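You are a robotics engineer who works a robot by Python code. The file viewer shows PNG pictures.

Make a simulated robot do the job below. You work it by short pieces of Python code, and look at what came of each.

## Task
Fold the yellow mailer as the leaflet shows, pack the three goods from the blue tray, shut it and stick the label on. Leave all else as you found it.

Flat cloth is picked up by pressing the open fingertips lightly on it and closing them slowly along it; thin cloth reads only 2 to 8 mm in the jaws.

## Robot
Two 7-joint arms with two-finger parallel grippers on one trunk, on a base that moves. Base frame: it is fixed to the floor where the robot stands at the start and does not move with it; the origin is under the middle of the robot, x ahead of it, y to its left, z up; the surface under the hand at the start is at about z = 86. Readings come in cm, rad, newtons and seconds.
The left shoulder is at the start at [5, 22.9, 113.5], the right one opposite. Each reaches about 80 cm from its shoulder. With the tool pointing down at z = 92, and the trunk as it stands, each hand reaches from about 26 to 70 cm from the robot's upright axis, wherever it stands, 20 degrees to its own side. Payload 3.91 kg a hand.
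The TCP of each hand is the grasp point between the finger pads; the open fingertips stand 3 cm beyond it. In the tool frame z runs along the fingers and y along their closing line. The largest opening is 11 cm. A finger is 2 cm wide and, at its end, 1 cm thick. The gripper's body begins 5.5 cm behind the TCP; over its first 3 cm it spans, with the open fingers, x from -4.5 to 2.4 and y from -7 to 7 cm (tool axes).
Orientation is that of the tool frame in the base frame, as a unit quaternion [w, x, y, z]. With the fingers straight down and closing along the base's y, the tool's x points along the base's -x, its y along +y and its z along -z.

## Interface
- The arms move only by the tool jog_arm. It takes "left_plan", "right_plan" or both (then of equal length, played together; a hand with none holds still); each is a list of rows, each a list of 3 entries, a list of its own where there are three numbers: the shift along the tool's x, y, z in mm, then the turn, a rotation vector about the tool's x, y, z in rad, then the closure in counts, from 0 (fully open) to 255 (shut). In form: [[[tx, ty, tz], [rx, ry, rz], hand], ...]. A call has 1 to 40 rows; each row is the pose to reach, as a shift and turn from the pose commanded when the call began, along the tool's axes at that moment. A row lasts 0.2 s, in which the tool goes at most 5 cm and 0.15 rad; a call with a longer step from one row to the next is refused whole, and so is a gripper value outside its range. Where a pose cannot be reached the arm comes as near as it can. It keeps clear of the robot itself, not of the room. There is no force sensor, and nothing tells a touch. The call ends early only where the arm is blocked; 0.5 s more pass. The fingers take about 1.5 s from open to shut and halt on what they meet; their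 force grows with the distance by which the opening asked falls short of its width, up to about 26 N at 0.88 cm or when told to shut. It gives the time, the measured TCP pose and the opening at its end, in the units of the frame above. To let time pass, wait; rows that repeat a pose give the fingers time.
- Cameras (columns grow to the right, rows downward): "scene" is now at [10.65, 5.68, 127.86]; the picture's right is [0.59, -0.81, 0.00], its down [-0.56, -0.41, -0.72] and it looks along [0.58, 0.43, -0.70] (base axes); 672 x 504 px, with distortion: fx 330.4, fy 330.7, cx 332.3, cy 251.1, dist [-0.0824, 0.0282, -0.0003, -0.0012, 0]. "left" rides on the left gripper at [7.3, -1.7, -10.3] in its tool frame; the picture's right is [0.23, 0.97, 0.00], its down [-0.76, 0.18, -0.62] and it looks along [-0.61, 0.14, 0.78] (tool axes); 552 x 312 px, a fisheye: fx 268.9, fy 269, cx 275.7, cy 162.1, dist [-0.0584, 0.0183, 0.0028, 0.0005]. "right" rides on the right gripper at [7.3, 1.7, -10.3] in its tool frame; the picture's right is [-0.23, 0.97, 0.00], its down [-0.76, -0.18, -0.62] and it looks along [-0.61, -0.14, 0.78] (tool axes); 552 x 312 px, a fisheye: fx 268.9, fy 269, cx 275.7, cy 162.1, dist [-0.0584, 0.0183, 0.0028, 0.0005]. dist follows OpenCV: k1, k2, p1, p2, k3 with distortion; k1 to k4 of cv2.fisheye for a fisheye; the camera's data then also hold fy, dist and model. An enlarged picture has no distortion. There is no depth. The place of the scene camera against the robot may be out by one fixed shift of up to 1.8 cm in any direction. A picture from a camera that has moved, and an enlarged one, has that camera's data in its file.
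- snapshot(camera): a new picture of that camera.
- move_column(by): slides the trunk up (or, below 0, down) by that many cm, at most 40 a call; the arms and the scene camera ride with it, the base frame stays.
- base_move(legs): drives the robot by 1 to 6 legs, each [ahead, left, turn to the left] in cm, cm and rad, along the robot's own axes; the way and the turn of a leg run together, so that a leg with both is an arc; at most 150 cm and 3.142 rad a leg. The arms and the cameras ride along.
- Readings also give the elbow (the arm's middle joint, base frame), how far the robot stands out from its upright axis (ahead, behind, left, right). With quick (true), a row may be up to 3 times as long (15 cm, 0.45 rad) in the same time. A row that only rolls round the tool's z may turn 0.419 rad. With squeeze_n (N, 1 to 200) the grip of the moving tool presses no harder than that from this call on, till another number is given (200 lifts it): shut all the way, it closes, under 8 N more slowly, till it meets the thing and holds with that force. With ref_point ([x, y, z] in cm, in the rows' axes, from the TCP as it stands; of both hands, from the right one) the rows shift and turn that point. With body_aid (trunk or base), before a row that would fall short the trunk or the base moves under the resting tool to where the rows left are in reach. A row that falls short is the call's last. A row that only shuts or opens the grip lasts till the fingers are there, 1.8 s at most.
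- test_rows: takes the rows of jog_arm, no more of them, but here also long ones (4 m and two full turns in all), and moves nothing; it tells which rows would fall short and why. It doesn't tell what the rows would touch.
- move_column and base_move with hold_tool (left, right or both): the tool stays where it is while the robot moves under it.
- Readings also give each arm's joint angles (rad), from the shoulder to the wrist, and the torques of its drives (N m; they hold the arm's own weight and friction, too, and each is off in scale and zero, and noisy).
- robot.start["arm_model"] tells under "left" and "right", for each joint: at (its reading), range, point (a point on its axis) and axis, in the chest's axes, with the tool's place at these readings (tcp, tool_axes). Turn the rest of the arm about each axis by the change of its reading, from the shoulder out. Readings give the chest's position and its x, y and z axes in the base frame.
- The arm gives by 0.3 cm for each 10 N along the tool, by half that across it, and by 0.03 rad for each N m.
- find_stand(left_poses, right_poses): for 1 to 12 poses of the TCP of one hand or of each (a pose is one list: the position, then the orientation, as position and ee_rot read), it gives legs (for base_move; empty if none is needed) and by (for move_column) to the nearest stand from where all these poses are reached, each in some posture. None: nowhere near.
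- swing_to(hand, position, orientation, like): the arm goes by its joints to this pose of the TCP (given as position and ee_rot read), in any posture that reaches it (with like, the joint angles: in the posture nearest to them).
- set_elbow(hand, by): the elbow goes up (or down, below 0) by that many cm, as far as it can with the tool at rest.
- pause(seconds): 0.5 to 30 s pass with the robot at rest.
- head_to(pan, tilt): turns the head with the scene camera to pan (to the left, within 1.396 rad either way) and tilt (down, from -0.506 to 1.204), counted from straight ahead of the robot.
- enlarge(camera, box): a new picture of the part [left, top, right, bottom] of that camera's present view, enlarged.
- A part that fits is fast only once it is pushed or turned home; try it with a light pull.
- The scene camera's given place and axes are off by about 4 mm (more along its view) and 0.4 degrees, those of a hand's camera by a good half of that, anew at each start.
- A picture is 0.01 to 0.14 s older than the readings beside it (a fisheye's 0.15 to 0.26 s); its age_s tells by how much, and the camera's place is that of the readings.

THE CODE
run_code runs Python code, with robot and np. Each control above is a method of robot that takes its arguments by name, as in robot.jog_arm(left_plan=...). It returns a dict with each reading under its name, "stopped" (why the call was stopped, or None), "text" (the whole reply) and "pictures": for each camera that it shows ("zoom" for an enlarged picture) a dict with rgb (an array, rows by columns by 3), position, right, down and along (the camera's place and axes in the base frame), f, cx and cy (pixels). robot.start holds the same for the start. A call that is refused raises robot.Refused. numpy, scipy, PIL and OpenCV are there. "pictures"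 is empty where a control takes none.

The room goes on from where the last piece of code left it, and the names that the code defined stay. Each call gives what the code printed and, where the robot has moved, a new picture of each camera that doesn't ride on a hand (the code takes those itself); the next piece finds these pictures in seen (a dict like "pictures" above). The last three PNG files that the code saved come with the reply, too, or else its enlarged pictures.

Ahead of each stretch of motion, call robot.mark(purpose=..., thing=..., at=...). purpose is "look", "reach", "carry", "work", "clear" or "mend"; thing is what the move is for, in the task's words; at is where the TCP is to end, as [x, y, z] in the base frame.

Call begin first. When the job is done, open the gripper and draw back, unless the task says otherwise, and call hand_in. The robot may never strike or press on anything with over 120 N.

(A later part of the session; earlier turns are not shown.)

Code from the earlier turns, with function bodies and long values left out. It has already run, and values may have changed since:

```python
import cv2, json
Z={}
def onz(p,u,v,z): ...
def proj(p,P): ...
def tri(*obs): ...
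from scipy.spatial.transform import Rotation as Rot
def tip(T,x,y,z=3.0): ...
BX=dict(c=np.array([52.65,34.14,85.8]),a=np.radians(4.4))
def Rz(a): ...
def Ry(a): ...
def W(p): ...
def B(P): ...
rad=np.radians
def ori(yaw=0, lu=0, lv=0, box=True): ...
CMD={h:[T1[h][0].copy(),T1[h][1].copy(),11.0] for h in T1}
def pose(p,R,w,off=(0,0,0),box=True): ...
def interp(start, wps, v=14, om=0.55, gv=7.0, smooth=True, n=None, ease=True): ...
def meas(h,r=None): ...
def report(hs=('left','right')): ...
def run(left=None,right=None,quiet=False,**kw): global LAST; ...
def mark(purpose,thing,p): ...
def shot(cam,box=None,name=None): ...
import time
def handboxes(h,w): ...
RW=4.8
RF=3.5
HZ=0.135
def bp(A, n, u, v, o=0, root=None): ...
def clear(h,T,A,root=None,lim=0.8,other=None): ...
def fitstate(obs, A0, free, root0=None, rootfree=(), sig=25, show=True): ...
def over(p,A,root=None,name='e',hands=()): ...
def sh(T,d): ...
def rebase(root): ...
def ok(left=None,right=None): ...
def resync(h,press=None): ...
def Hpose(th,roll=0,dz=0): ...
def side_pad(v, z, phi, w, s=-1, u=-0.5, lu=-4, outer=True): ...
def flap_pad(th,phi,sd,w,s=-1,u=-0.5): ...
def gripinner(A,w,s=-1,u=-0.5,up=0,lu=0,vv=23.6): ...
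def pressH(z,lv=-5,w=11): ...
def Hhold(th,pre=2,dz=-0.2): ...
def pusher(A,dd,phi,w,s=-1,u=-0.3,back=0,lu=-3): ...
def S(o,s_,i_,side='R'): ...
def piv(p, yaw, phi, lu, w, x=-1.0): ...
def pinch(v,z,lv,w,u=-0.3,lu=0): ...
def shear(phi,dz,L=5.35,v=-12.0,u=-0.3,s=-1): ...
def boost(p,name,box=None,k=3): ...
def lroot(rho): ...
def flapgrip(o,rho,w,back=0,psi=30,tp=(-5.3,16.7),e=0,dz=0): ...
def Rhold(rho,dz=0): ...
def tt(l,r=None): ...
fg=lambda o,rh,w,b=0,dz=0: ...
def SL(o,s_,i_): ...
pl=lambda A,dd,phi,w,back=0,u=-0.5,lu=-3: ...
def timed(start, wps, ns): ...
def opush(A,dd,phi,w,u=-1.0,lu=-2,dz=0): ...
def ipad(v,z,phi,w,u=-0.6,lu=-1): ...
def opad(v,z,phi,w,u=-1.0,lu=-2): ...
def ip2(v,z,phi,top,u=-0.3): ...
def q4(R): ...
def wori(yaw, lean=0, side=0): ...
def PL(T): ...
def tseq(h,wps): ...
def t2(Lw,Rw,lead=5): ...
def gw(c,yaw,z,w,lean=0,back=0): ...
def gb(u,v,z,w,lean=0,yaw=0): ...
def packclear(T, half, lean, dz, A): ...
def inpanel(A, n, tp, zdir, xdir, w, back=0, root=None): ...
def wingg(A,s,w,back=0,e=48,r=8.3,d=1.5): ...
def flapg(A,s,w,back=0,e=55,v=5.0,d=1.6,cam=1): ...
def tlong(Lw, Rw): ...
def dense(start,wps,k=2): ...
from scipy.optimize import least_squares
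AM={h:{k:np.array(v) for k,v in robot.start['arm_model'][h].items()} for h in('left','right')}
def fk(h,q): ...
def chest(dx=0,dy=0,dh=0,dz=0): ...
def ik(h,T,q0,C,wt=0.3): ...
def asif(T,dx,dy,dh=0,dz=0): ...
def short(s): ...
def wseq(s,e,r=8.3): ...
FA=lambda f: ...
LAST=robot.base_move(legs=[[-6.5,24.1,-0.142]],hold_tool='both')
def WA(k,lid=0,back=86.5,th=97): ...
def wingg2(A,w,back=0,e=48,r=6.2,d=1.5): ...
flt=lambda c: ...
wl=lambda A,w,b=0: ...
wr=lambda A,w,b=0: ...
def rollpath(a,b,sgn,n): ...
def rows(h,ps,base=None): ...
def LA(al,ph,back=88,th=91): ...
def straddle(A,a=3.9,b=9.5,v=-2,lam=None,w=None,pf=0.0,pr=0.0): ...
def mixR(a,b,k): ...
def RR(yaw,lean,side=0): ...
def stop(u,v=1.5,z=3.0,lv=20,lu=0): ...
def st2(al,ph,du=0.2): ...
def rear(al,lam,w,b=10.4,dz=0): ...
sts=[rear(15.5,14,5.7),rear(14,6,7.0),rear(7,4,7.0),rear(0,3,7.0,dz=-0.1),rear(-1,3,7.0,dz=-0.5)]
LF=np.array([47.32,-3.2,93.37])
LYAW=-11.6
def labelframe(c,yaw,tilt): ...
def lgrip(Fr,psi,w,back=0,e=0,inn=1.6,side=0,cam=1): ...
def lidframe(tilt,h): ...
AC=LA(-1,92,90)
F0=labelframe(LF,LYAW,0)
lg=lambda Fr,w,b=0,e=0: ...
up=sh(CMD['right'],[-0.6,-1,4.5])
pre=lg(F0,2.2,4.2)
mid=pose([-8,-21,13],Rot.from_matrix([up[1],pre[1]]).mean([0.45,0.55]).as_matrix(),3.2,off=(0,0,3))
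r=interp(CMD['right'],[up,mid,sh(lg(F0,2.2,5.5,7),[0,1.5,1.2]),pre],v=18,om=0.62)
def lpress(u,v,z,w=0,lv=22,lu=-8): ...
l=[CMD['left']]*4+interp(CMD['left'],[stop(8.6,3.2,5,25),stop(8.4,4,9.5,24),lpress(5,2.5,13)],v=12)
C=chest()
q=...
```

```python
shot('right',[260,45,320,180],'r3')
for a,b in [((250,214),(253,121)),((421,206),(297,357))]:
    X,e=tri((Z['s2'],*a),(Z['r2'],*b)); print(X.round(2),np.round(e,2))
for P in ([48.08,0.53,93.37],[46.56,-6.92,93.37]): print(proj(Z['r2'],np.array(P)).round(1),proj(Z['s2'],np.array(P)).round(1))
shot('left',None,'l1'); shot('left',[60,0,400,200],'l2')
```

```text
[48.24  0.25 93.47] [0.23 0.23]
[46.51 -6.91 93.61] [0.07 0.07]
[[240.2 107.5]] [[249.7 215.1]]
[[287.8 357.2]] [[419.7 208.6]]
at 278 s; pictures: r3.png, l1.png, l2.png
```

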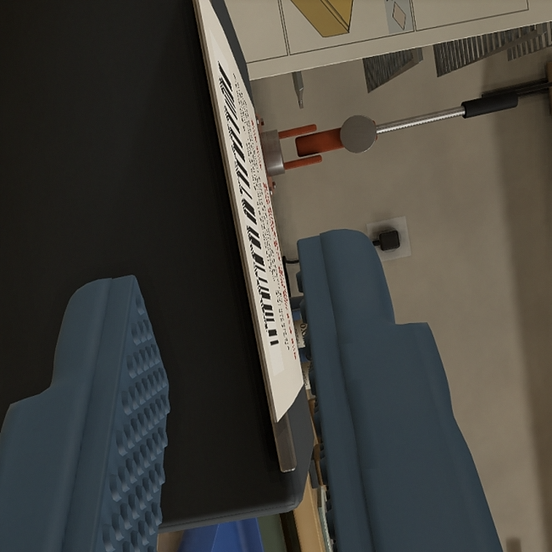

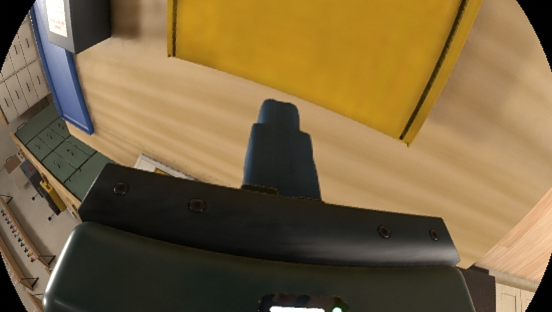

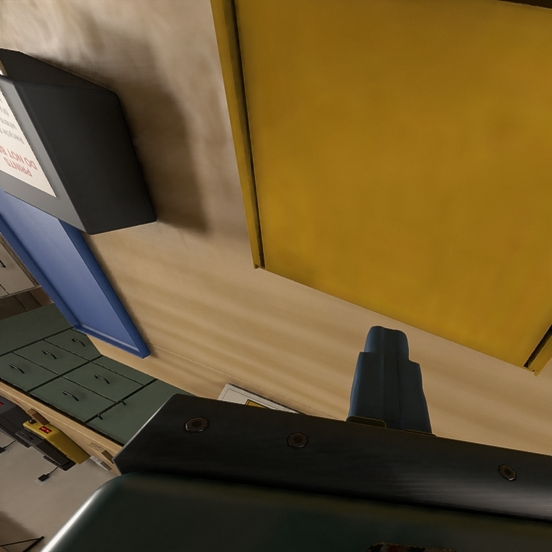

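```python
obs=[(Z['s1'],80,355,'front',-13.92,11.55,-HZ),(Z['s1'],588,299,'front',-13.92,-11.55,-HZ),(Z['s1'],114,432,'front',-7.4,11.55,-HZ),(Z['s1'],580,377,'front',-7.4,-11.55,-HZ),(Z['s1'],131,139,'lid',14,10.75,-HZ),(Z['s1'],516,104,'lid',14,-10.75,-HZ),(Z['s1'],103,343,'lid',28.5,10.75,-HZ),(Z['s1'],567,292,'lid',28.5,-10.75,-HZ),
(Z['s1'],110,138,'oL',7.6,18.4,-HZ),(Z['s1'],535,100,'oR',7.6,-18.4,-HZ),(Z['l2'],264,268,'lid',14,-10.75,-HZ),(Z['l2'],524,367,'lid',14,10.75,-HZ),(Z['l2'],538,375,'oL',7.6,18.4,-HZ),(Z['l2'],253,265,'oR',7.6,-18.4,-HZ)]
A17,root17=fitstate(obs,LA(0,90,89),['front','back','lid'],rootfree=[0,1,2,5],sig=8); over(Z['s1'],A17,root17,'e1')
print([bp(A17,'lid',a,b,-HZ,root17).round(2) for a in (14,28.5) for b in (10.75,-10.75)])
LF=np.array([47.33,-3.25,93.57]); F0=labelframe(LF,LYAW,0)
r=timed(CMD['right'],[lg(F0,1.9,1.8),lg(F0,1.3,0)],[2,2])+[lg(F0,0.6),lg(F0,0),lg(F0,0)]
ok(None,r); mark('reach','label',r[-1]); run(None,r); time.sleep(0.5)
shot('scene',[430,190,590,320],'s2'); shot('right',[200,20,380,200],'r2')
```

```text
{'front': 85.2, 'back': 91.9, 'lid': 90.1} root [-0.3  -0.06 -0.08  0.    0.    0.75] res [0.6 1.5 1.5 2.2 0.4 0.9 1.2 1.5 1.7 1.2 1.  2.  2.4 2.6]
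[array([ 6.79, 10.79,  6.74]), array([  7.07, -10.71,   6.74]), array([-7.7 , 10.6 ,  6.23]), array([ -7.42, -10.9 ,   6.23])]
7 every row is in reach
["right joints allow a turn about the tool's z of: [4.538, -1.396]"]
right box [ -5.28 -38.08   7.63] err(box) [-0.15 -0.05  0.06] rot err [-0.002  0.001 -0.002] w 0.04 q [1.768, 1.494, -2.454, 1.854, -1.833, -0.66, -1.527] elbow [4.49, -15.0, 112.41] tq [6.77, -1.01, 4.32, 1.08, -0.05, -1.15, 0.27]
t 280.3 chest [3.36, 39.62, 113.13]
at 280 s; pictures: scene, e1.png, s2.png, r2.png
```

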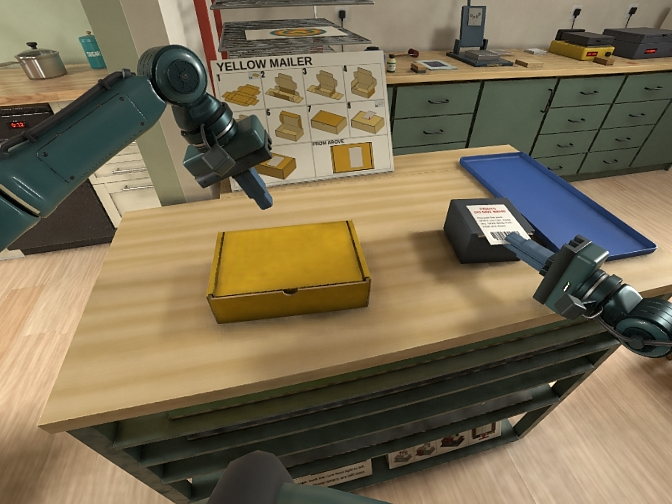

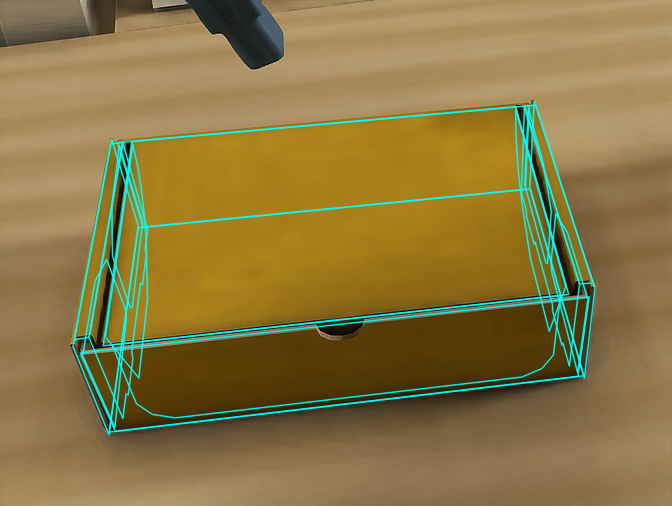

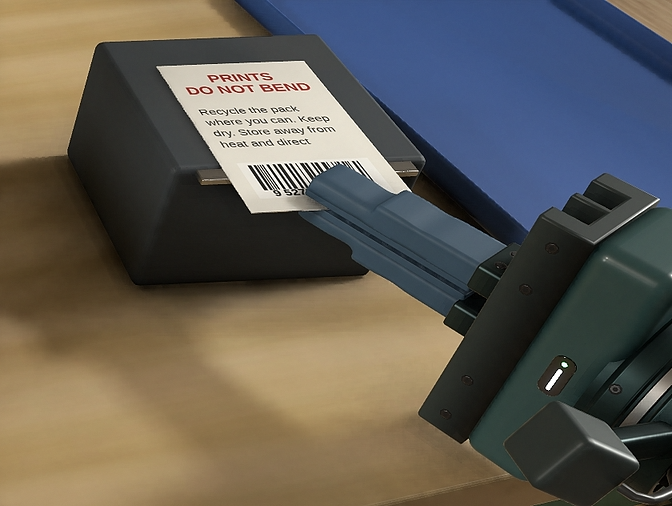

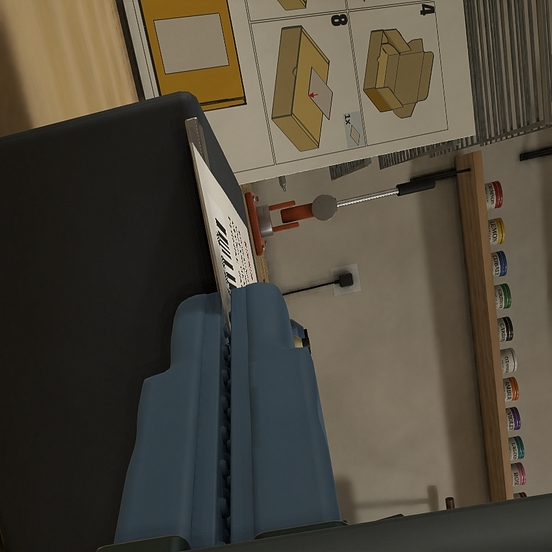

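```python
def peel(t,dz=0,back=0):
    R=Rz(rad(LYAW))@Ry(rad(t)); far=LF+Rz(rad(LYAW))@[11.6-back,0,dz]; return R,far-R@[11.6,0,0]
r=timed(CMD['right'],[lg(peel(5,0,0.1),0),lg(peel(11,0.4,0.5),0),lg(peel(11,2.8,1.8),0)],[2,2,3])
ok(None,r); mark('carry','label',r[-1]); run(None,r); time.sleep(0.5)
shot('scene',[430,180,590,310],'s2'); shot('right',[200,20,380,200],'r2')
```

```text
7 every row is in reach
["right joints allow a turn about the tool's z of: [4.189, -2.443]"]
right box [ -6.75 -38.02  12.81] err(box) [-0.06 -0.12  0.01] rot err [ 0.001 -0.003 -0.001] w 0.03 q [1.737, 1.707, -2.117, 2.026, -2.358, -0.199, -0.909] elbow [-1.23, -14.33, 111.92] tq [5.26, -0.83, 4.99, 1.47, 0.27, -1.06, 0.17]
t 282.1 chest [3.47, 39.48, 113.44]
at 282 s; pictures: scene, s2.png, r2.png
```

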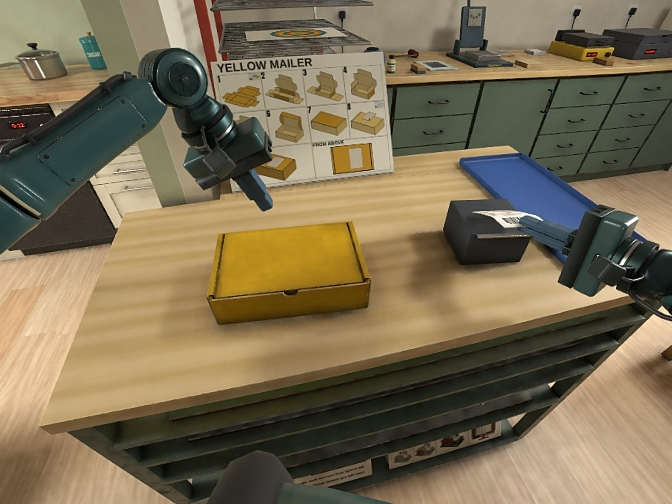

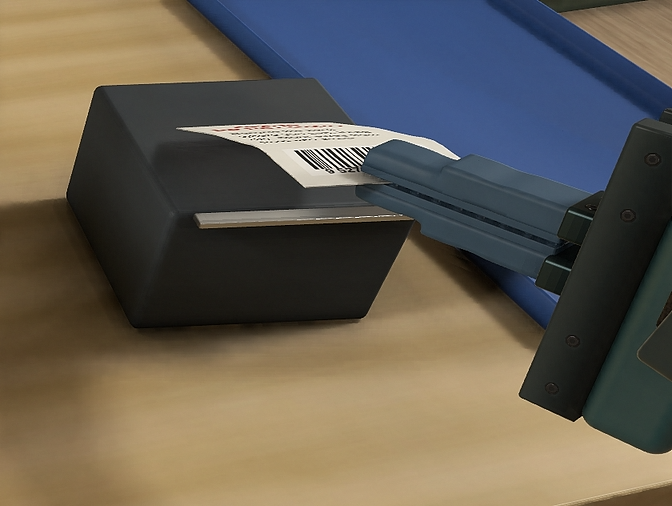

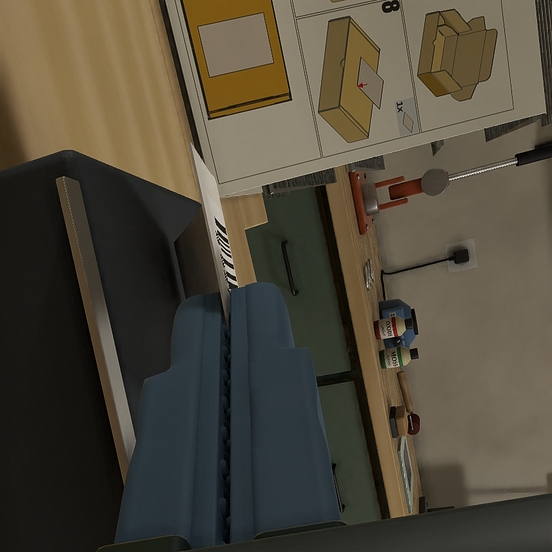

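```python
def lfr(c,yaw,t): return labelframe(c,yaw,t)
wps=[lg(lfr([44.6,-2.2,102.5],LYAW,8),0),lg(lfr([45.5,6,104],-9,4),0),lg(lfr([47,15,103.5],-7,2),0)]
r=interp(CMD['right'],wps,v=11)
ok(None,r); mark('carry','label',r[-1]); run(None,r); time.sleep(0.8)
shot('scene',[330,150,530,320],'s2'); shot('right',[130,0,380,200],'r2'); shot('left',[0,0,170,130],'l2')
```

```text
11 every row is in reach
["right joints allow a turn about the tool's z of: [5.411, -1.047]"]
right box [ -7.72 -20.1   17.57] err(box) [-0.11 -0.05  0.03] rot err [-0.001  0.004  0.004] w 0.03 q [-0.805, 2.032, 0.3, 2.379, -0.88, -0.787, -2.236] elbow [13.14, -12.94, 121.49] tq [8.98, 3.88, 4.16, 0.76, -0.48, -1.09, 0.15]
t 287.4 chest [3.5, 39.54, 113.02]
at 287 s; pictures: scene, s2.png, r2.png, l2.png
```

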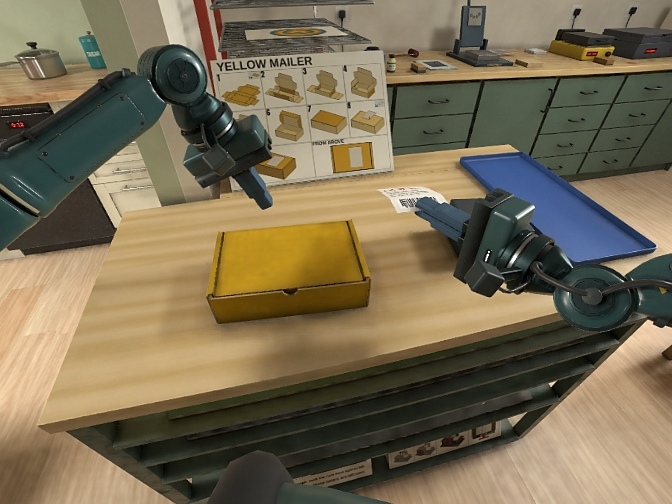

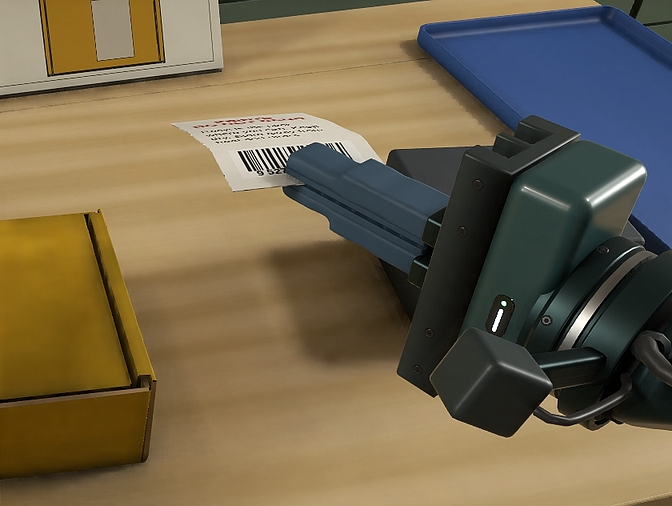

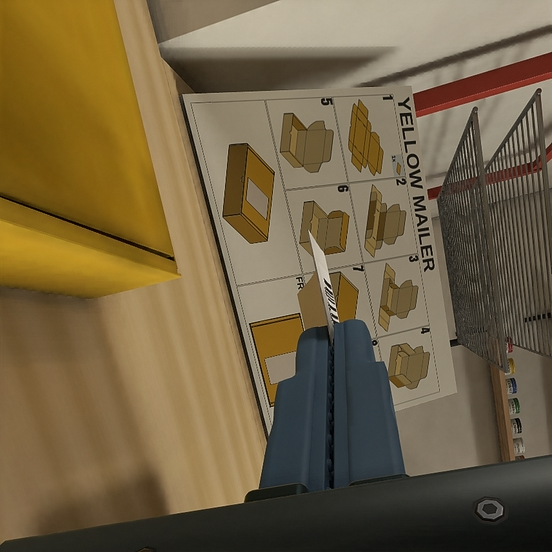

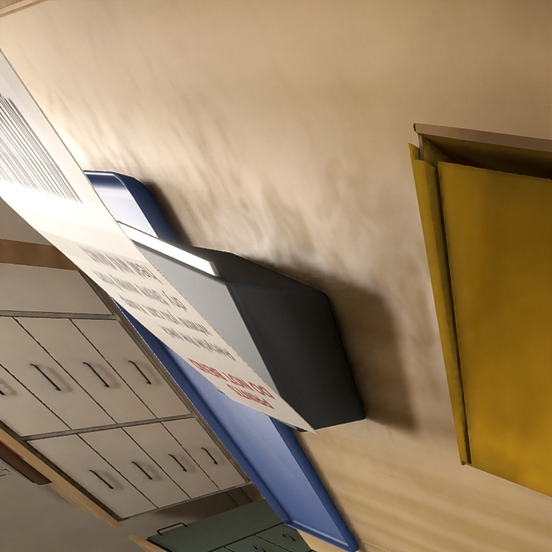

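```python
rebase((Rz(rad(0.6)),np.array([-0.25,-0.05,0])))
Fh=lfr([47,15,103.5],-7,2); T=meas('right'); Rl=T[1]@CMD['right'][1].T@Fh[0]; ol=Fh[1]+T[0]-CMD['right'][0]
loc=lambda X:((X-ol)@Rl).round(2)
for n,o in [('far left',[(Z['s2'],172,123),(Z['l2'],316,432)]),('far left3',[(Z['s2'],172,123),(Z['l2'],316,432),(Z['r2'],298,284)]),('kink left',[(Z['s2'],213,152),(Z['l2'],125,233)]),('front left',[(Z['s2'],232,191),(Z['r2'],308,231)]),('far right',[(Z['s2'],283,114),(Z['l2'],245,413)])]:
    X,e=tri(*o); print(n,loc(X),np.round(e,2))
for n,P in [('fl',[0,3.8,0]),('fr',[0,-3.8,0])]: print(n,[proj(Z[k],ol+Rl@P).round(0) for k in('s2','r2','l2')])
shot('scene',[372,178,452,220],'s3'); shot('right',[245,70,295,130],'r3')
```

```text
BX [55.48 33.   86.  ] -6.44
far left [10.87  3.91 -2.66] [0.12 0.12]
far left3 [10.64  4.19 -2.4 ] [0.22 0.22 0.19]
kink left [ 3.77  3.79 -0.33] [0.04 0.04]
front left [ 0.07  3.89 -0.04] [0.12 0.12]
far right [11.5  -2.74 -2.74] [0.1 0.1]
fl [array([[236., 189.]]), array([[306., 231.]]), array([[-68., -21.]])]
fr [array([[397., 175.]]), array([[354., 478.]]), array([[-202.,  -29.]])]
at 287 s; pictures: s3.png, r3.png
```

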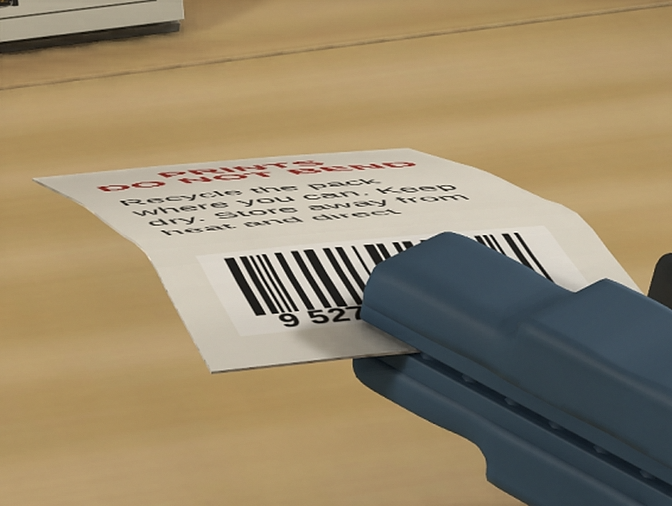

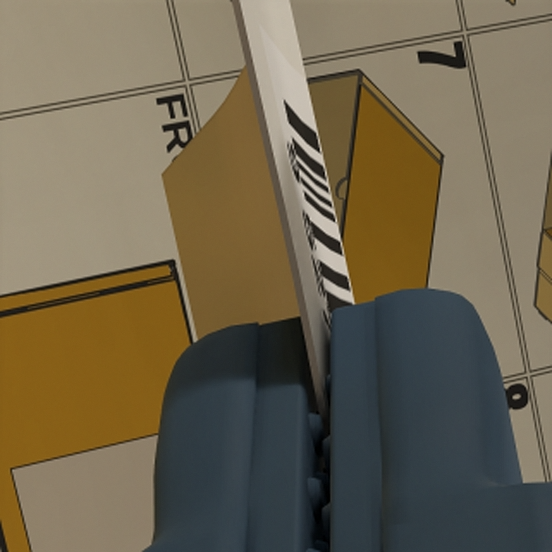

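```python
H=cv2.getPerspectiveTransform(np.float32([[332,294],[552,283],[559,422],[342,434]]),np.float32([[11.98,7.6],[-11.98,7.6],[-11.98,-7.55],[11.98,-7.55]]))
print(cv2.perspectiveTransform(np.float32([[[426,307],[497,303],[502,409],[432,413]]]),H).round(2))
VL=-2.15
def onlid(u,z,t,v=VL): return Rz(BX['a'])@Ry(rad(t)),W([u,v-0.1,z])
wps=[lg(onlid(-5.6,14.5,1,-9),0),lg(onlid(-5.3,11.6,0,VL-0.3),0),lg(onlid(-5.25,10.2,0),0)+[5]]
r=interp(CMD['right'],wps,v=11)
for i,T in enumerate(r):
    c=clear('right',T,AC,None,1.5,other=CMD['left'])
    if c: print(i,c)
rest=[lg(onlid(-5.25,9.3,0),0),lg(onlid(-5.65,8.1,8),0),lg(onlid(-5.65,8.4,8),0.8,4.5)]
print(short(tlong(None,r+rest)),clear('right',rest[1],LA(-2,92,91),None,1.0))
ok(None,r); mark('carry','label',rest[1]); run(None,r); time.sleep(0.8)
shot('scene',[185,185,395,335],'s1'); shot('left',[60,0,400,200],'l2'); shot('right',[130,0,380,200],'r2')
```

```text
[[[ 1.91  5.71]
  [-5.85  5.75]
  [-5.75 -5.78]
  [ 1.98 -5.8 ]]]
right: rows 7-14 (row 7: joint 1, 2 at its end; short by 2.2 cm and 0.0 rad) ['front/f- 0.3', 'lid/f- 0.4', 'flap/f- 0.6']
11 right hand would fall short: row 7, 8, 9, 10, 11 (row 7: joint 1, 2 at its end (1 is at the shoulder); short by 2.2 cm and 0.0 rad; another posture of the arm reaches the last pose; with body_aid the robot looks for a place from which the rows are in reach)
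Traceback (most recent call last):
  File "code198", line 13, in <module>
    ok(None,r); mark('carry','label',rest[1]); run(None,r); time.sleep(0.8)
    ~~^^^^^^^^
  File "code66", line 14, in ok
    assert 'every row is in reach' in t['text']
           ^^^^^^^^^^^^^^^^^^^^^^^^^^^^^^^^^^^^
AssertionError
at 287 s; pictures: scene
```

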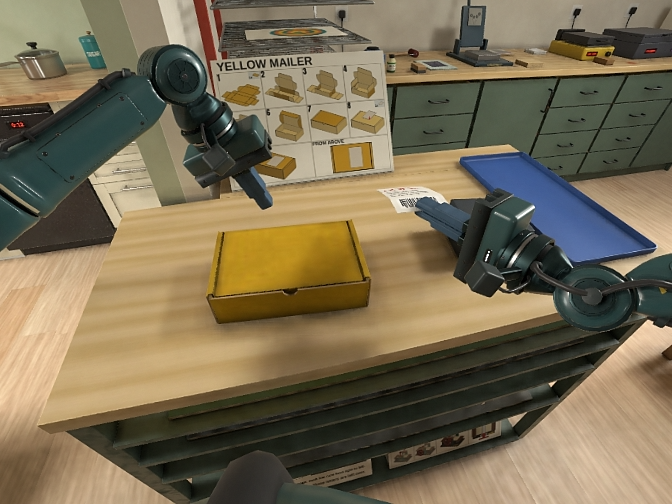

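```python
VL=-2.05
C=chest(); m=AM['right']
def ik_el(T,q0,zel):
    P=C[1].T@(T[0]-C[0]); R=C[1].T@T[1]; lo,hi=m['range'].T
    def f(q):
        p,r_,pts=fk('right',q); return np.concatenate([p-P,20*Rot.from_matrix(r_@R.T).as_rotvec(),0.05*(q-q0),[0.3*(pts[3][2]+C[0][2]-zel)]])
    s=least_squares(f,np.clip(q0,lo+1e-3,hi-1e-3),bounds=(lo,hi),max_nfev=60); return s.x,np.linalg.norm(s.fun[:6])
q=np.array(LAST['right_joint angles'])
for zel in (121,118,115,112,109,106,103,100,97):
    q,e=ik_el(CMD['right'],q,zel); el=(C[0]+C[1]@fk('right',q)[2][3]).round(0)
    qq=q.copy(); worst=0
    for T in r+rest: qq,ee=ik('right',T,qq,C); worst=max(worst,ee)
    print(zel,q.round(2),round(e,2),el,'->',qq.round(2),round(worst,2),(C[0]+C[1]@fk('right',qq)[2][3]).round(0))
```

```text
121 [-0.82  2.01  0.33  2.38 -0.87 -0.78 -2.26] 0.0 [ 13. -13. 121.] -> [-1.15  2.57  0.55  2.4  -0.51 -1.14 -2.3 ] 5.72 [ 28.  -3. 122.]
118 [-0.95  1.9   0.5   2.38 -0.82 -0.68 -2.38] 0.0 [ 11. -14. 118.] -> [-1.15  2.57  0.55  2.4  -0.51 -1.14 -2.3 ] 5.72 [ 28.  -3. 122.]
115 [-1.15  1.82  0.74  2.38 -0.76 -0.61 -2.51] 0.02 [ 10. -14. 115.] -> [-1.15  2.57  0.55  2.4  -0.51 -1.14 -2.3 ] 5.72 [ 28.  -3. 122.]
112 [-1.15  1.81  0.74  2.38 -0.76 -0.59 -2.51] 0.22 [ 10. -15. 115.] -> [-1.15  2.57  0.55  2.4  -0.51 -1.14 -2.3 ] 5.72 [ 28.  -3. 122.]
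109 [-1.15  1.79  0.75  2.38 -0.76 -0.58 -2.51] 0.42 [  9. -15. 115.] -> [-1.15  2.57  0.55  2.4  -0.51 -1.14 -2.3 ] 5.72 [ 28.  -3. 122.]
106 [-1.15  1.78  0.75  2.39 -0.76 -0.56 -2.52] 0.61 [  9. -15. 115.] -> [-1.15  2.57  0.55  2.4  -0.51 -1.14 -2.3 ] 5.72 [ 28.  -3. 122.]
103 [-1.15  1.77  0.75  2.39 -0.76 -0.55 -2.52] 0.8 [  8. -15. 115.] -> [-1.15  2.57  0.55  2.4  -0.51 -1.14 -2.3 ] 5.72 [ 28.  -3. 122.]
100 [-1.15  1.75  0.76  2.39 -0.76 -0.53 -2.52] 1.0 [  8. -15. 115.] -> [-1.15  2.57  0.55  2.4  -0.51 -1.14 -2.3 ] 5.72 [ 28.  -3. 122.]
97 [-1.15  1.74  0.76  2.39 -0.76 -0.52 -2.53] 1.19 [  8. -15. 114.] -> [-1.15  2.57  0.55  2.4  -0.51 -1.14 -2.3 ] 5.72 [ 28.  -3. 122.]
at 287 s; pictures: none, as the robot has not moved
```

```python
wps=[lg(onlid(-5.6,14.5,1,-9),0),lg(onlid(-5.3,11.6,0,VL-0.3),0),lg(onlid(-5.25,10.2,0,VL),0)+[5]]
r=interp(CMD['right'],wps,v=11)
rest=[lg(onlid(-5.25,9.3,0,VL),0),lg(onlid(-5.65,8.1,8,VL),0),lg(onlid(-5.65,8.4,8,VL),0.8,4.5)]
LP=[lpress(3.9,VL,6.2),lpress(-3.9,VL,6.0)]
for dx,dy,dh,dz in [(0,6,0,0),(0,9,0,0),(0,12,0,0),(-4,8,0,0),(0,0,0.2,0),(0,4,0.14,0),(0,8,0.14,0),(0,0,0,-10),(0,0,0,10),(0,6,0,-8),(0,6,0,8),(0,9,-0.1,0)]:
    Cc=chest(dx,dy,dh,dz); qq=np.array(LAST['right_joint angles']); worst=0
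    for T in r[4:]+rest:
        qq,ee=ik('right',T,qq,Cc); worst=max(worst,ee)
    ql=np.array(LAST['left_joint angles']); wl_=0
    for T in LP: ql,ee=ik('left',T,ql,Cc); ql,ee=ik('left',T,ql,Cc); wl_=max(wl_,ee)
    print(dx,dy,dh,dz,qq.round(2),round(worst,2),'left',ql.round(2),round(wl_,2))
```

```text
0 6 0 0 [-1.15  2.57  0.37  2.37 -0.68 -1.28 -2.17] 2.76 left [ 1.3   0.21 -1.24  1.52  1.28 -1.41  1.23] 0.0
0 9 0 0 [-1.14  2.47  0.31  2.36 -0.79 -1.24 -2.15] 1.46 left [ 1.32  0.12 -1.26  1.43  1.27 -1.4   1.23] 0.0
0 12 0 0 [-1.06  2.45  0.18  2.33 -0.89 -1.21 -2.04] 0.33 left [ 1.34  0.03 -1.27  1.32  1.26 -1.38  1.22] 0.0
-4 8 0 0 [-1.15  2.54  0.39  2.24 -0.72 -1.17 -2.1 ] 2.44 left [ 1.34  0.11 -1.24  1.28  1.3  -1.38  1.09] 0.0
0 0 0.2 0 [-1.15  2.57  0.35  2.51 -0.54 -1.49 -2.24] 2.9 left [ 1.31  0.12 -1.25  1.46  1.33 -1.41  1.06] 0.0
0 4 0.14 0 [-1.15  2.57  0.27  2.46 -0.65 -1.48 -2.18] 1.83 left [ 1.32  0.08 -1.26  1.42  1.3  -1.4   1.12] 0.0
0 8 0.14 0 [-1.08  2.45  0.13  2.45 -0.8  -1.42 -2.13] 0.28 left [ 1.34 -0.04 -1.28  1.29  1.29 -1.38  1.12] 0.0
0 0 0 -10 [-1.11  2.49  0.84  2.5  -0.22 -1.19 -2.53] 0.83 left [ 1.45  0.36 -1.12  1.64  1.47 -1.58  1.23] 0.0
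0 0 0 10 [-1.15  2.57  0.39  2.31 -0.67 -0.96 -2.15] 11.79 left [ 1.09  0.4  -1.29  1.62  1.17 -1.27  1.13] 0.0
0 6 0 -8 [-0.95  2.37  0.51  2.5  -0.49 -1.07 -2.34] 0.0 left [ 1.44  0.19 -1.17  1.5   1.39 -1.52  1.25] 0.0
0 6 0 8 [-1.15  2.57  0.26  2.29 -0.78 -1.11 -2.06] 7.82 left [ 1.16  0.22 -1.31  1.48  1.17 -1.29  1.18] 0.0
0 9 -0.1 0 [-1.15  2.57  0.4   2.29 -0.76 -1.15 -2.11] 3.05 left [ 1.3   0.26 -1.23  1.54  1.25 -1.41  1.3 ] 0.0
at 287 s; pictures: none, as the robot has not moved
```

```python
Cc=chest(15*np.sin(0.137),15*np.cos(0.137)); qq=np.array(LAST['right_joint angles']); worst=0
for T in r[5:]+rest:
    qq,ee=ik('right',T,qq,Cc); worst=max(worst,ee)
print(qq.round(2),worst)
Tr=[CMD['right'][0]+[15*np.sin(0.137),15*np.cos(0.137),0],CMD['right'][1],0]; print(B(Tr[0]),clear('right',Tr,AC,None,2,other=CMD['left']))
assert worst<0.1
mark('carry','label',rest[1])
LAST=robot.base_move(legs=[[0,15,0]],hold_tool='left'); print(LAST['stopped'],LAST['robot x, y, heading'])
resync('left'); resync('right'); report()
wps=[lg(onlid(-5.4,12.6,0.5,VL-0.6),0),lg(onlid(-5.25,10.2,0,VL),0)+[5]]
r=interp(CMD['right'],wps,v=9); print(short(tlong(None,r+rest)))
```

```text
[-0.99  2.29  0.08  2.36 -1.03 -1.14 -2.04] 0.005747256876874879
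[-7.199 -4.928 17.54 ] []
None [6.04, 54.28, -0.139]
left box [ 4.84  3.59 15.65] err(box) [0. 0. 0.] rot err [0. 0. 0.] w 0.0 q [1.492, -0.08, -1.154, 0.913, 1.354, -1.459, 0.927] elbow [43.31, 67.6, 111.39] tq [17.34, -0.67, 4.34, 2.19, 0.14, 0.3, 0.08]
right box [-7.32 -4.95 17.54] err(box) [0. 0. 0.] rot err [0. 0. 0.] w 0.03 q [-0.805, 2.032, 0.3, 2.379, -0.88, -0.785, -2.236] elbow [15.13, 1.96, 121.67] tq [9.53, 3.01, 4.14, 0.41, -0.71, -0.96, 0.17]
t 291.2 chest [5.45, 54.43, 113.11]
every row is in reach
at 291 s; pictures: scene
```

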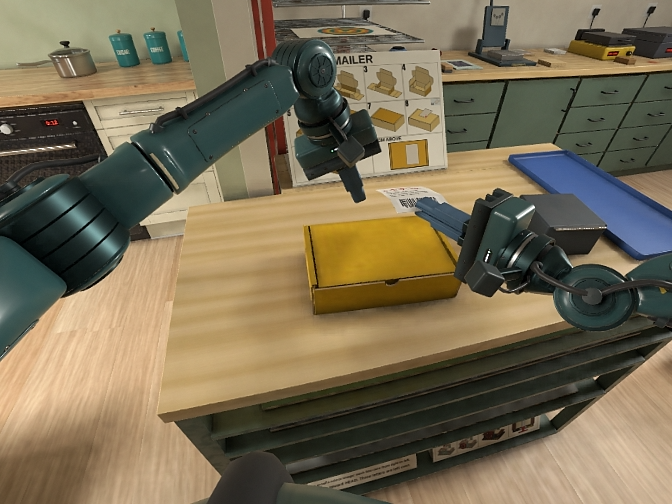

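```python
ok(None,r); run(None,r); time.sleep(0.8)
shot('scene',[290,190,480,330],'s1'); shot('left',[100,0,440,170],'l2'); shot('right',[130,0,380,200],'r2')
```

```text
7 every row is in reach
["right joints allow a turn about the tool's z of: [5.061, -1.047]"]
right box [-6.49 -3.36 10.42] err(box) [-0.09 -0.11  0.22] rot err [ 0.002  0.001 -0.004] w 0.03 q [-1.157, 2.295, 0.337, 2.232, -1.0, -1.141, -2.135] elbow [24.06, 5.82, 120.11] tq [11.47, 2.24, 3.42, 1.01, -0.85, -1.1, 0.11]
t 293.1 chest [5.46, 54.48, 113.1]
at 293 s; pictures: scene, s1.png, l2.png, r2.png
```

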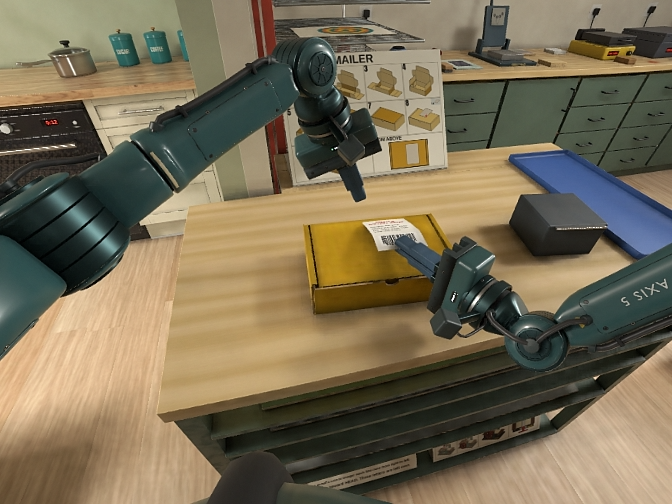

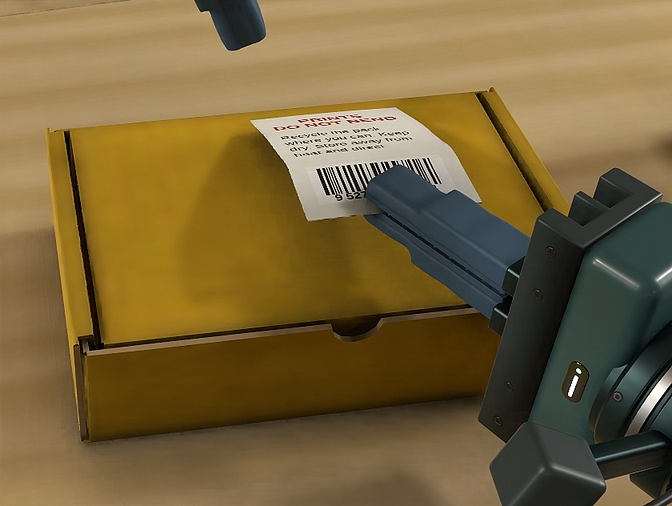

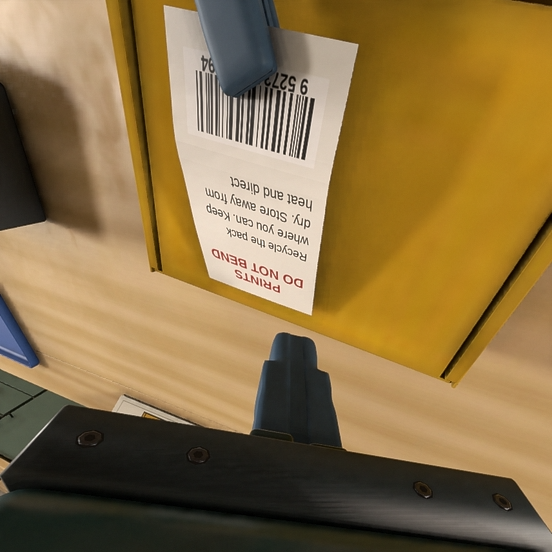

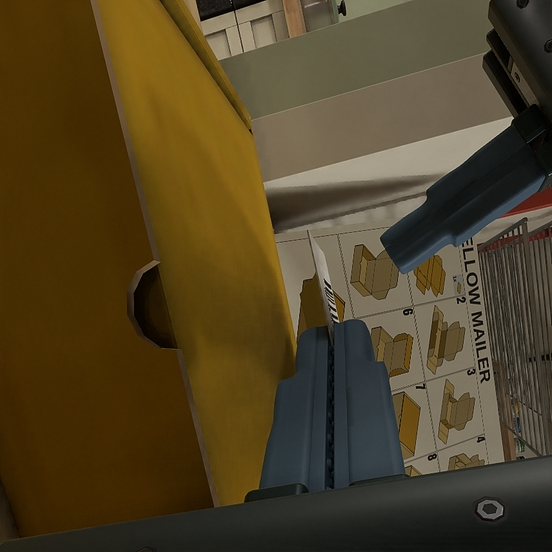

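```python
s,p=Z['s1'],Z['l2']
for n,a,b in [('lab FL',(307,221),(358,43)),('lab FR',(482,201),(164,5)),('lab BL',(250,121),(311,316)),('lab BR',(398,107),(210,278)),('lid BL',(71,129),(442,377)),('lid BR',(474,92),(163,271)),('wall BL',(46,130),(454,388)),('wall BR',(493,88),(151,271))]:
    X,e=tri((s,*a),(p,*b)); print(n,B(X).round(2),np.round(e,2))
print('lid FL',B(onz(s,104,345,92.35)).round(2),'front bottom L',B(onz(s,90,441,86)).round(2))
```

```text
lab FL [-5.24  1.79 10.21] [0. 0.]
lab FR [-5.2  -5.79 10.26] [0.09 0.09]
lab BL [6.1  1.63 7.12] [0.01 0.01]
lab BR [ 6.09 -6.15  7.18] [0.01 0.01]
lid BL [ 6.85 10.77  7.09] [0.03 0.03]
lid BR [  7.15 -10.65   6.86] [0.08 0.08]
wall BL [ 7.64 11.98  6.54] [0.01 0.01]
wall BR [  7.6  -11.93   6.71] [0.04 0.04]
lid FL [-7.44 10.71  6.35] front bottom L [-7.39 11.53  0.  ]
at 293 s; pictures: none, as the robot has not moved
```

```python
def onlid(u,z,t,v=VL,dy=0.8): return Rz(BX['a']+rad(dy))@Ry(rad(t)),W([u,v-0.1,z])
r=timed(CMD['right'],[lg(onlid(-5.4,9.3,0.5),0),lg(onlid(-5.6,8.5,5),0),lg(onlid(-5.7,8.05,8),0)],[2,2,2])
def lp(u,z,v=VL): return lpress(u,v+0.4,z,0,12,-6)
l=timed(CMD['left'],[lp(4.2,10.0,VL+1),lp(3.9,7.6),lp(3.9,6.35)],[4,3,3]); l+=[l[-1]]*2
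print(clear('left',l[-1],LA(-2,92,91),None,0.0,other=r[-1]))
ok(l,r); mark('work','label',l[-1]); run(l,r); time.sleep(0.5)
shot('scene',[290,190,480,330],'s1'); shot('left',[100,0,440,170],'l2')
```

```text
['lid/f+ -0.5', 'lid/f- -0.3']
12 every row is in reach
["left joints allow a turn about the tool's z of: [3.84, -2.094]", "right joints allow a turn about the tool's z of: [5.061, -1.047]"]
left box [ 3.52 -1.02  9.96] err(box) [-0.07  0.01  0.69] rot err [-0.001 -0.002 -0.003] w 0.0 q [1.489, -0.354, -1.251, 0.552, 1.283, -1.454, 0.885] elbow [40.18, 59.95, 111.17] tq [11.5, -0.99, 1.16, 1.13, 0.13, -0.28, -0.01]
right box [-6.74 -3.26  8.3 ] err(box) [0.08 0.   0.09] rot err [-0.     0.002 -0.   ] w 0.03 q [-1.114, 2.351, 0.269, 2.234, -0.946, -1.075, -2.037] elbow [24.98, 6.63, 121.27] tq [11.32, 1.92, 3.6, 1.56, -0.77, -1.06, 0.09]
t 295.5 chest [5.47, 54.38, 113.3]
at 296 s; pictures: scene, s1.png, l2.png
```

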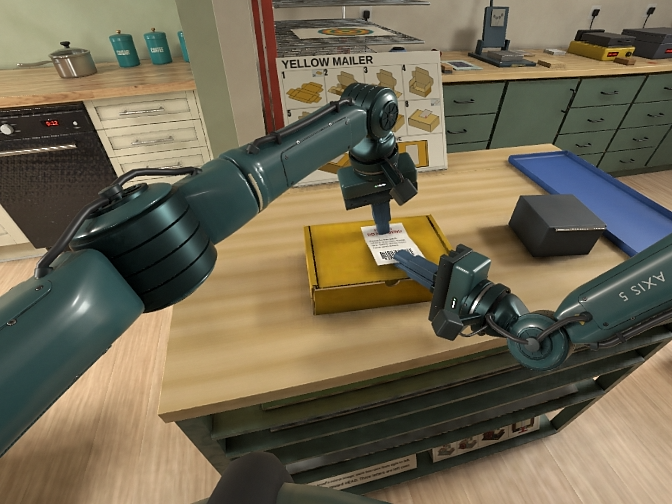

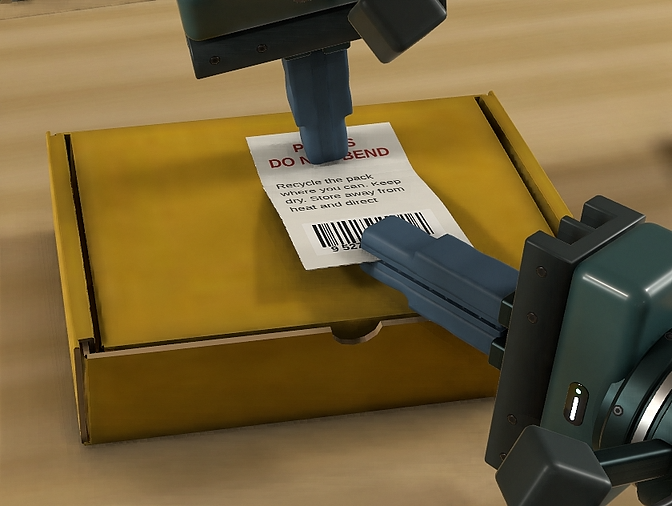

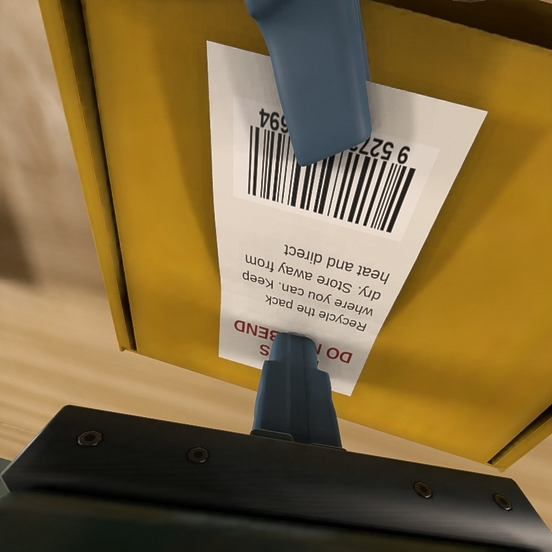

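```python
Fo=onlid(-5.7,8.4,8)
rw=[lg(Fo,0.8,0.1),lg(Fo,0.9,3.6),sh(lg(Fo,3,5.0),[0,-2.5,2.5]),sh(lg(onlid(-5.7,8.4,14),6,5.0),[1,-11,6])]
r=timed(CMD['right'],rw,[2,3,2,4])
for T in r: print(B(tip(T,0,0)).round(1),round(T[2],1),clear('right',T,LA(-2,92,91),None,0.8,other=CMD['left']))
ok(None,r); mark('clear','label',r[-1]); run(None,r); time.sleep(0.5)
shot('scene',[290,190,480,330],'s1'); shot('left',[100,0,440,170],'l2')
```

```text
[-4.3 -1.7  8. ] 0.5 ['front/f- 0.2', 'lid/f- 0.3', 'flap/f- 0.5']
[-4.4 -1.8  8.2] 0.8 ['front/f- 0.2', 'lid/f- 0.3', 'flap/f- 0.5']
[-5.  -2.1  8.3] 0.8 ['front/f- 0.2', 'lid/f- 0.4', 'flap/f- 0.5']
[-6.2 -2.7  8.4] 0.9 ['front/f- 0.1', 'lid/f- 0.6', 'flap/f- 0.7']
[-7.3 -3.6  8.6] 0.9 ['front/f- 0.5']
[-8.2 -5.   9.7] 1.7 []
[-8.5 -6.8 11.3] 3.0 []
[-8.3 -8.6 12.4] 3.9 []
[ -8.1 -10.6  13.4] 4.7 []
[ -7.8 -12.9  14.3] 5.4 []
[ -7.5 -15.3  15.1] 6.0 []
11 every row is in reach
["right joints allow a turn about the tool's z of: [4.363, -1.571]"]
right box [ -9.87 -17.03  15.87] err(box) [ 0.09 -0.21  0.14] rot err [-0.001  0.003  0.   ] w 5.98 q [-0.302, 2.297, -0.492, 2.244, -1.485, -0.836, -1.365] elbow [11.37, 6.39, 131.42] tq [8.28, 5.32, 3.54, -1.68, 0.1, -1.16, 0.09]
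t 298.2 chest [5.47, 54.34, 113.05]
at 298 s; pictures: scene, s1.png, l2.png
```

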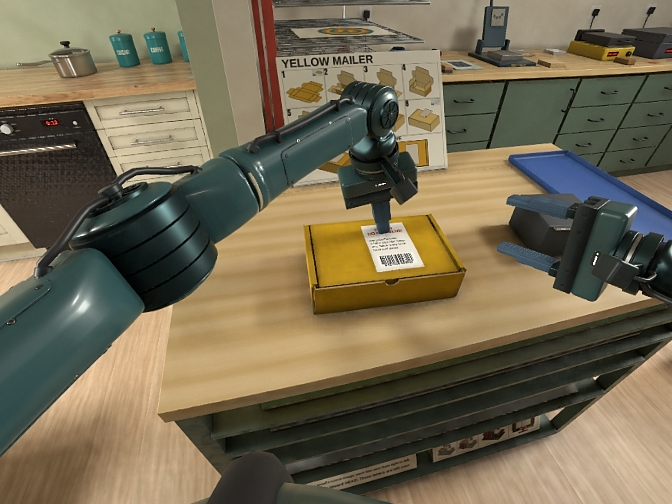

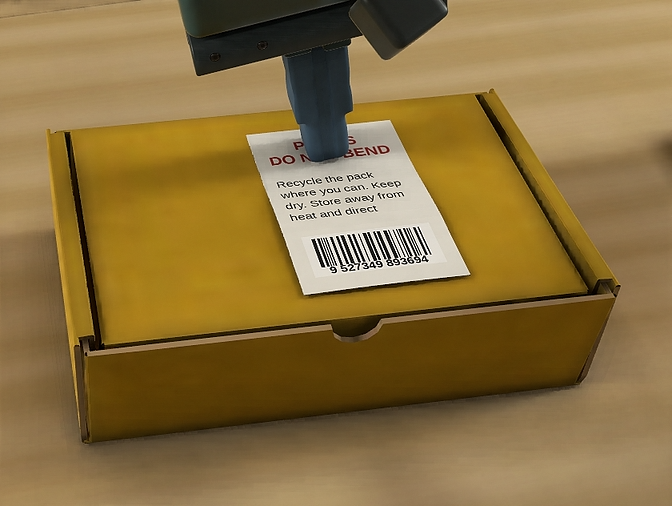

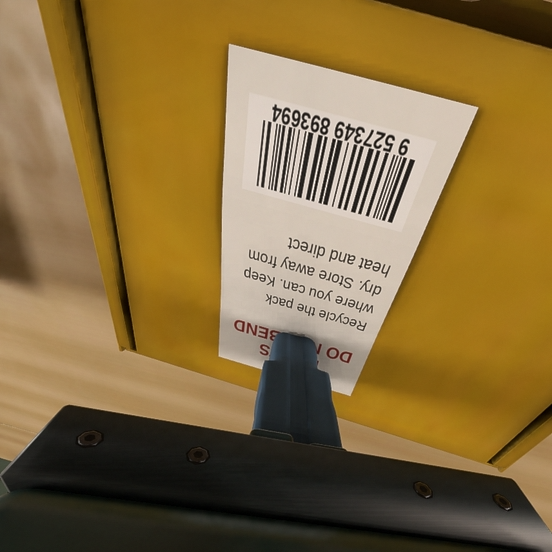

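```python
def lp2(u,z,w=3.0): return pose([u,VL,z],ori(0,-17,0),w,off=(0.9,0,3))
lw=[lpress(3.2,VL+0.3,8.3,1.2,7,-11),lp2(0.2,7.7),lp2(0,6.0),lp2(0,6.0),lp2(-1.6,7.9),lp2(-3.8,7.4),lp2(-3.9,5.85),lp2(-3.9,5.85)]
l=timed(CMD['left'],lw,[2,3,3,2,2,2,3,2]); print(timed.ns)
print([c for T in l for c in clear('left',T,LA(-2,92,91),None,0.0,other=CMD['right']) if 'lid/f' not in c])
ok(l,None); mark('work','label',l[-1]); run(l,None); time.sleep(0.5)
shot('scene',[290,190,480,330],'s1'); shot('left',[100,0,440,170],'l2')
```

```text
[2, 3, 3, 2, 2, 2, 3, 2]
[]
19 every row is in reach
["left joints allow a turn about the tool's z of: [4.363, -1.745]"]
left box [-3.84 -2.06  9.55] err(box) [ 0.07 -0.01  0.57] rot err [-0.003 -0.009 -0.001] w 3.02 q [1.485, -0.297, -1.424, 1.051, 1.117, -1.609, 1.335] elbow [40.71, 61.4, 111.05] tq [8.46, -1.39, 1.63, 1.25, 1.03, -0.39, 0.1]
t 302.1 chest [5.48, 54.34, 113.1]
at 302 s; pictures: scene, s1.png, l2.png
```

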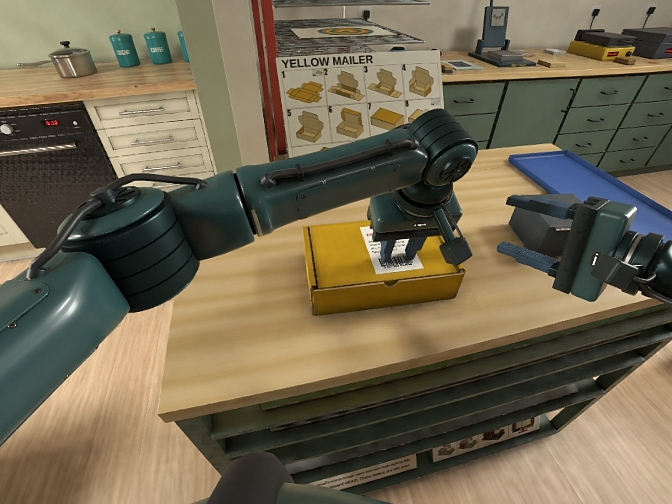

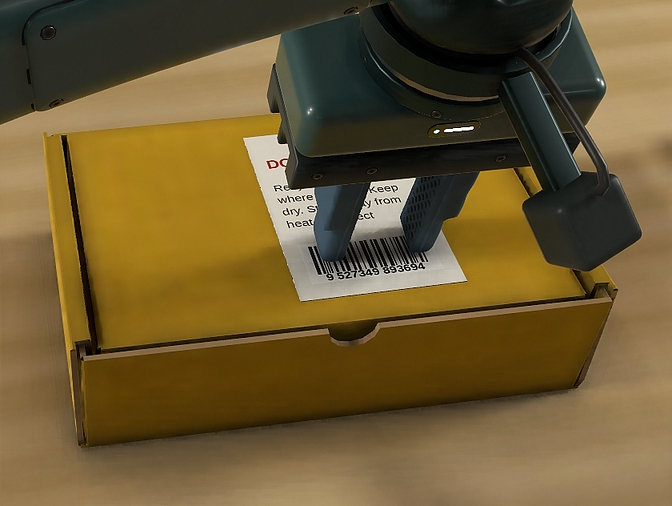

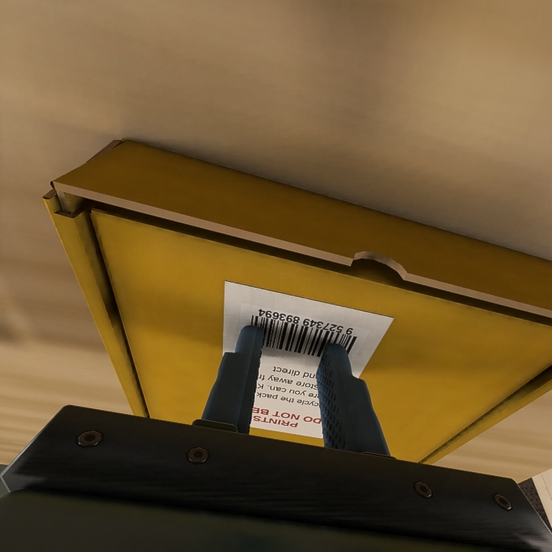

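```python
l=interp(CMD['left'],[lp2(-4.1,9.0,3.5),pose([-6,6,15],ori(0,-15,8),6,off=(0,0,3)),pose([-7,19,18],ori(0,-10,12),8,off=(0,0,3))],v=14)
ok(l,None); mark('clear','mailer',l[-1]); run(l,None); time.sleep(1.5)
shot('scene',[290,195,480,330],'s1'); shot('scene',[352,215,436,283],'s2'); shot('right',[130,0,330,150],'r2')
```

```text
11 every row is in reach
["left joints allow a turn about the tool's z of: [4.189, -1.571]"]
left box [-7.46 19.75 20.93] err(box) [0.05 0.13 0.04] rot err [-0.002  0.005 -0.003] w 8.04 q [1.529, 0.471, -1.124, 1.822, 1.518, -1.749, 1.325] elbow [43.34, 84.73, 112.94] tq [13.54, 0.52, 5.58, 0.29, -0.02, 0.22, 0.07]
t 305.1 chest [5.49, 54.41, 113.25]
at 305 s; pictures: scene, s1.png, s2.png, r2.png
```

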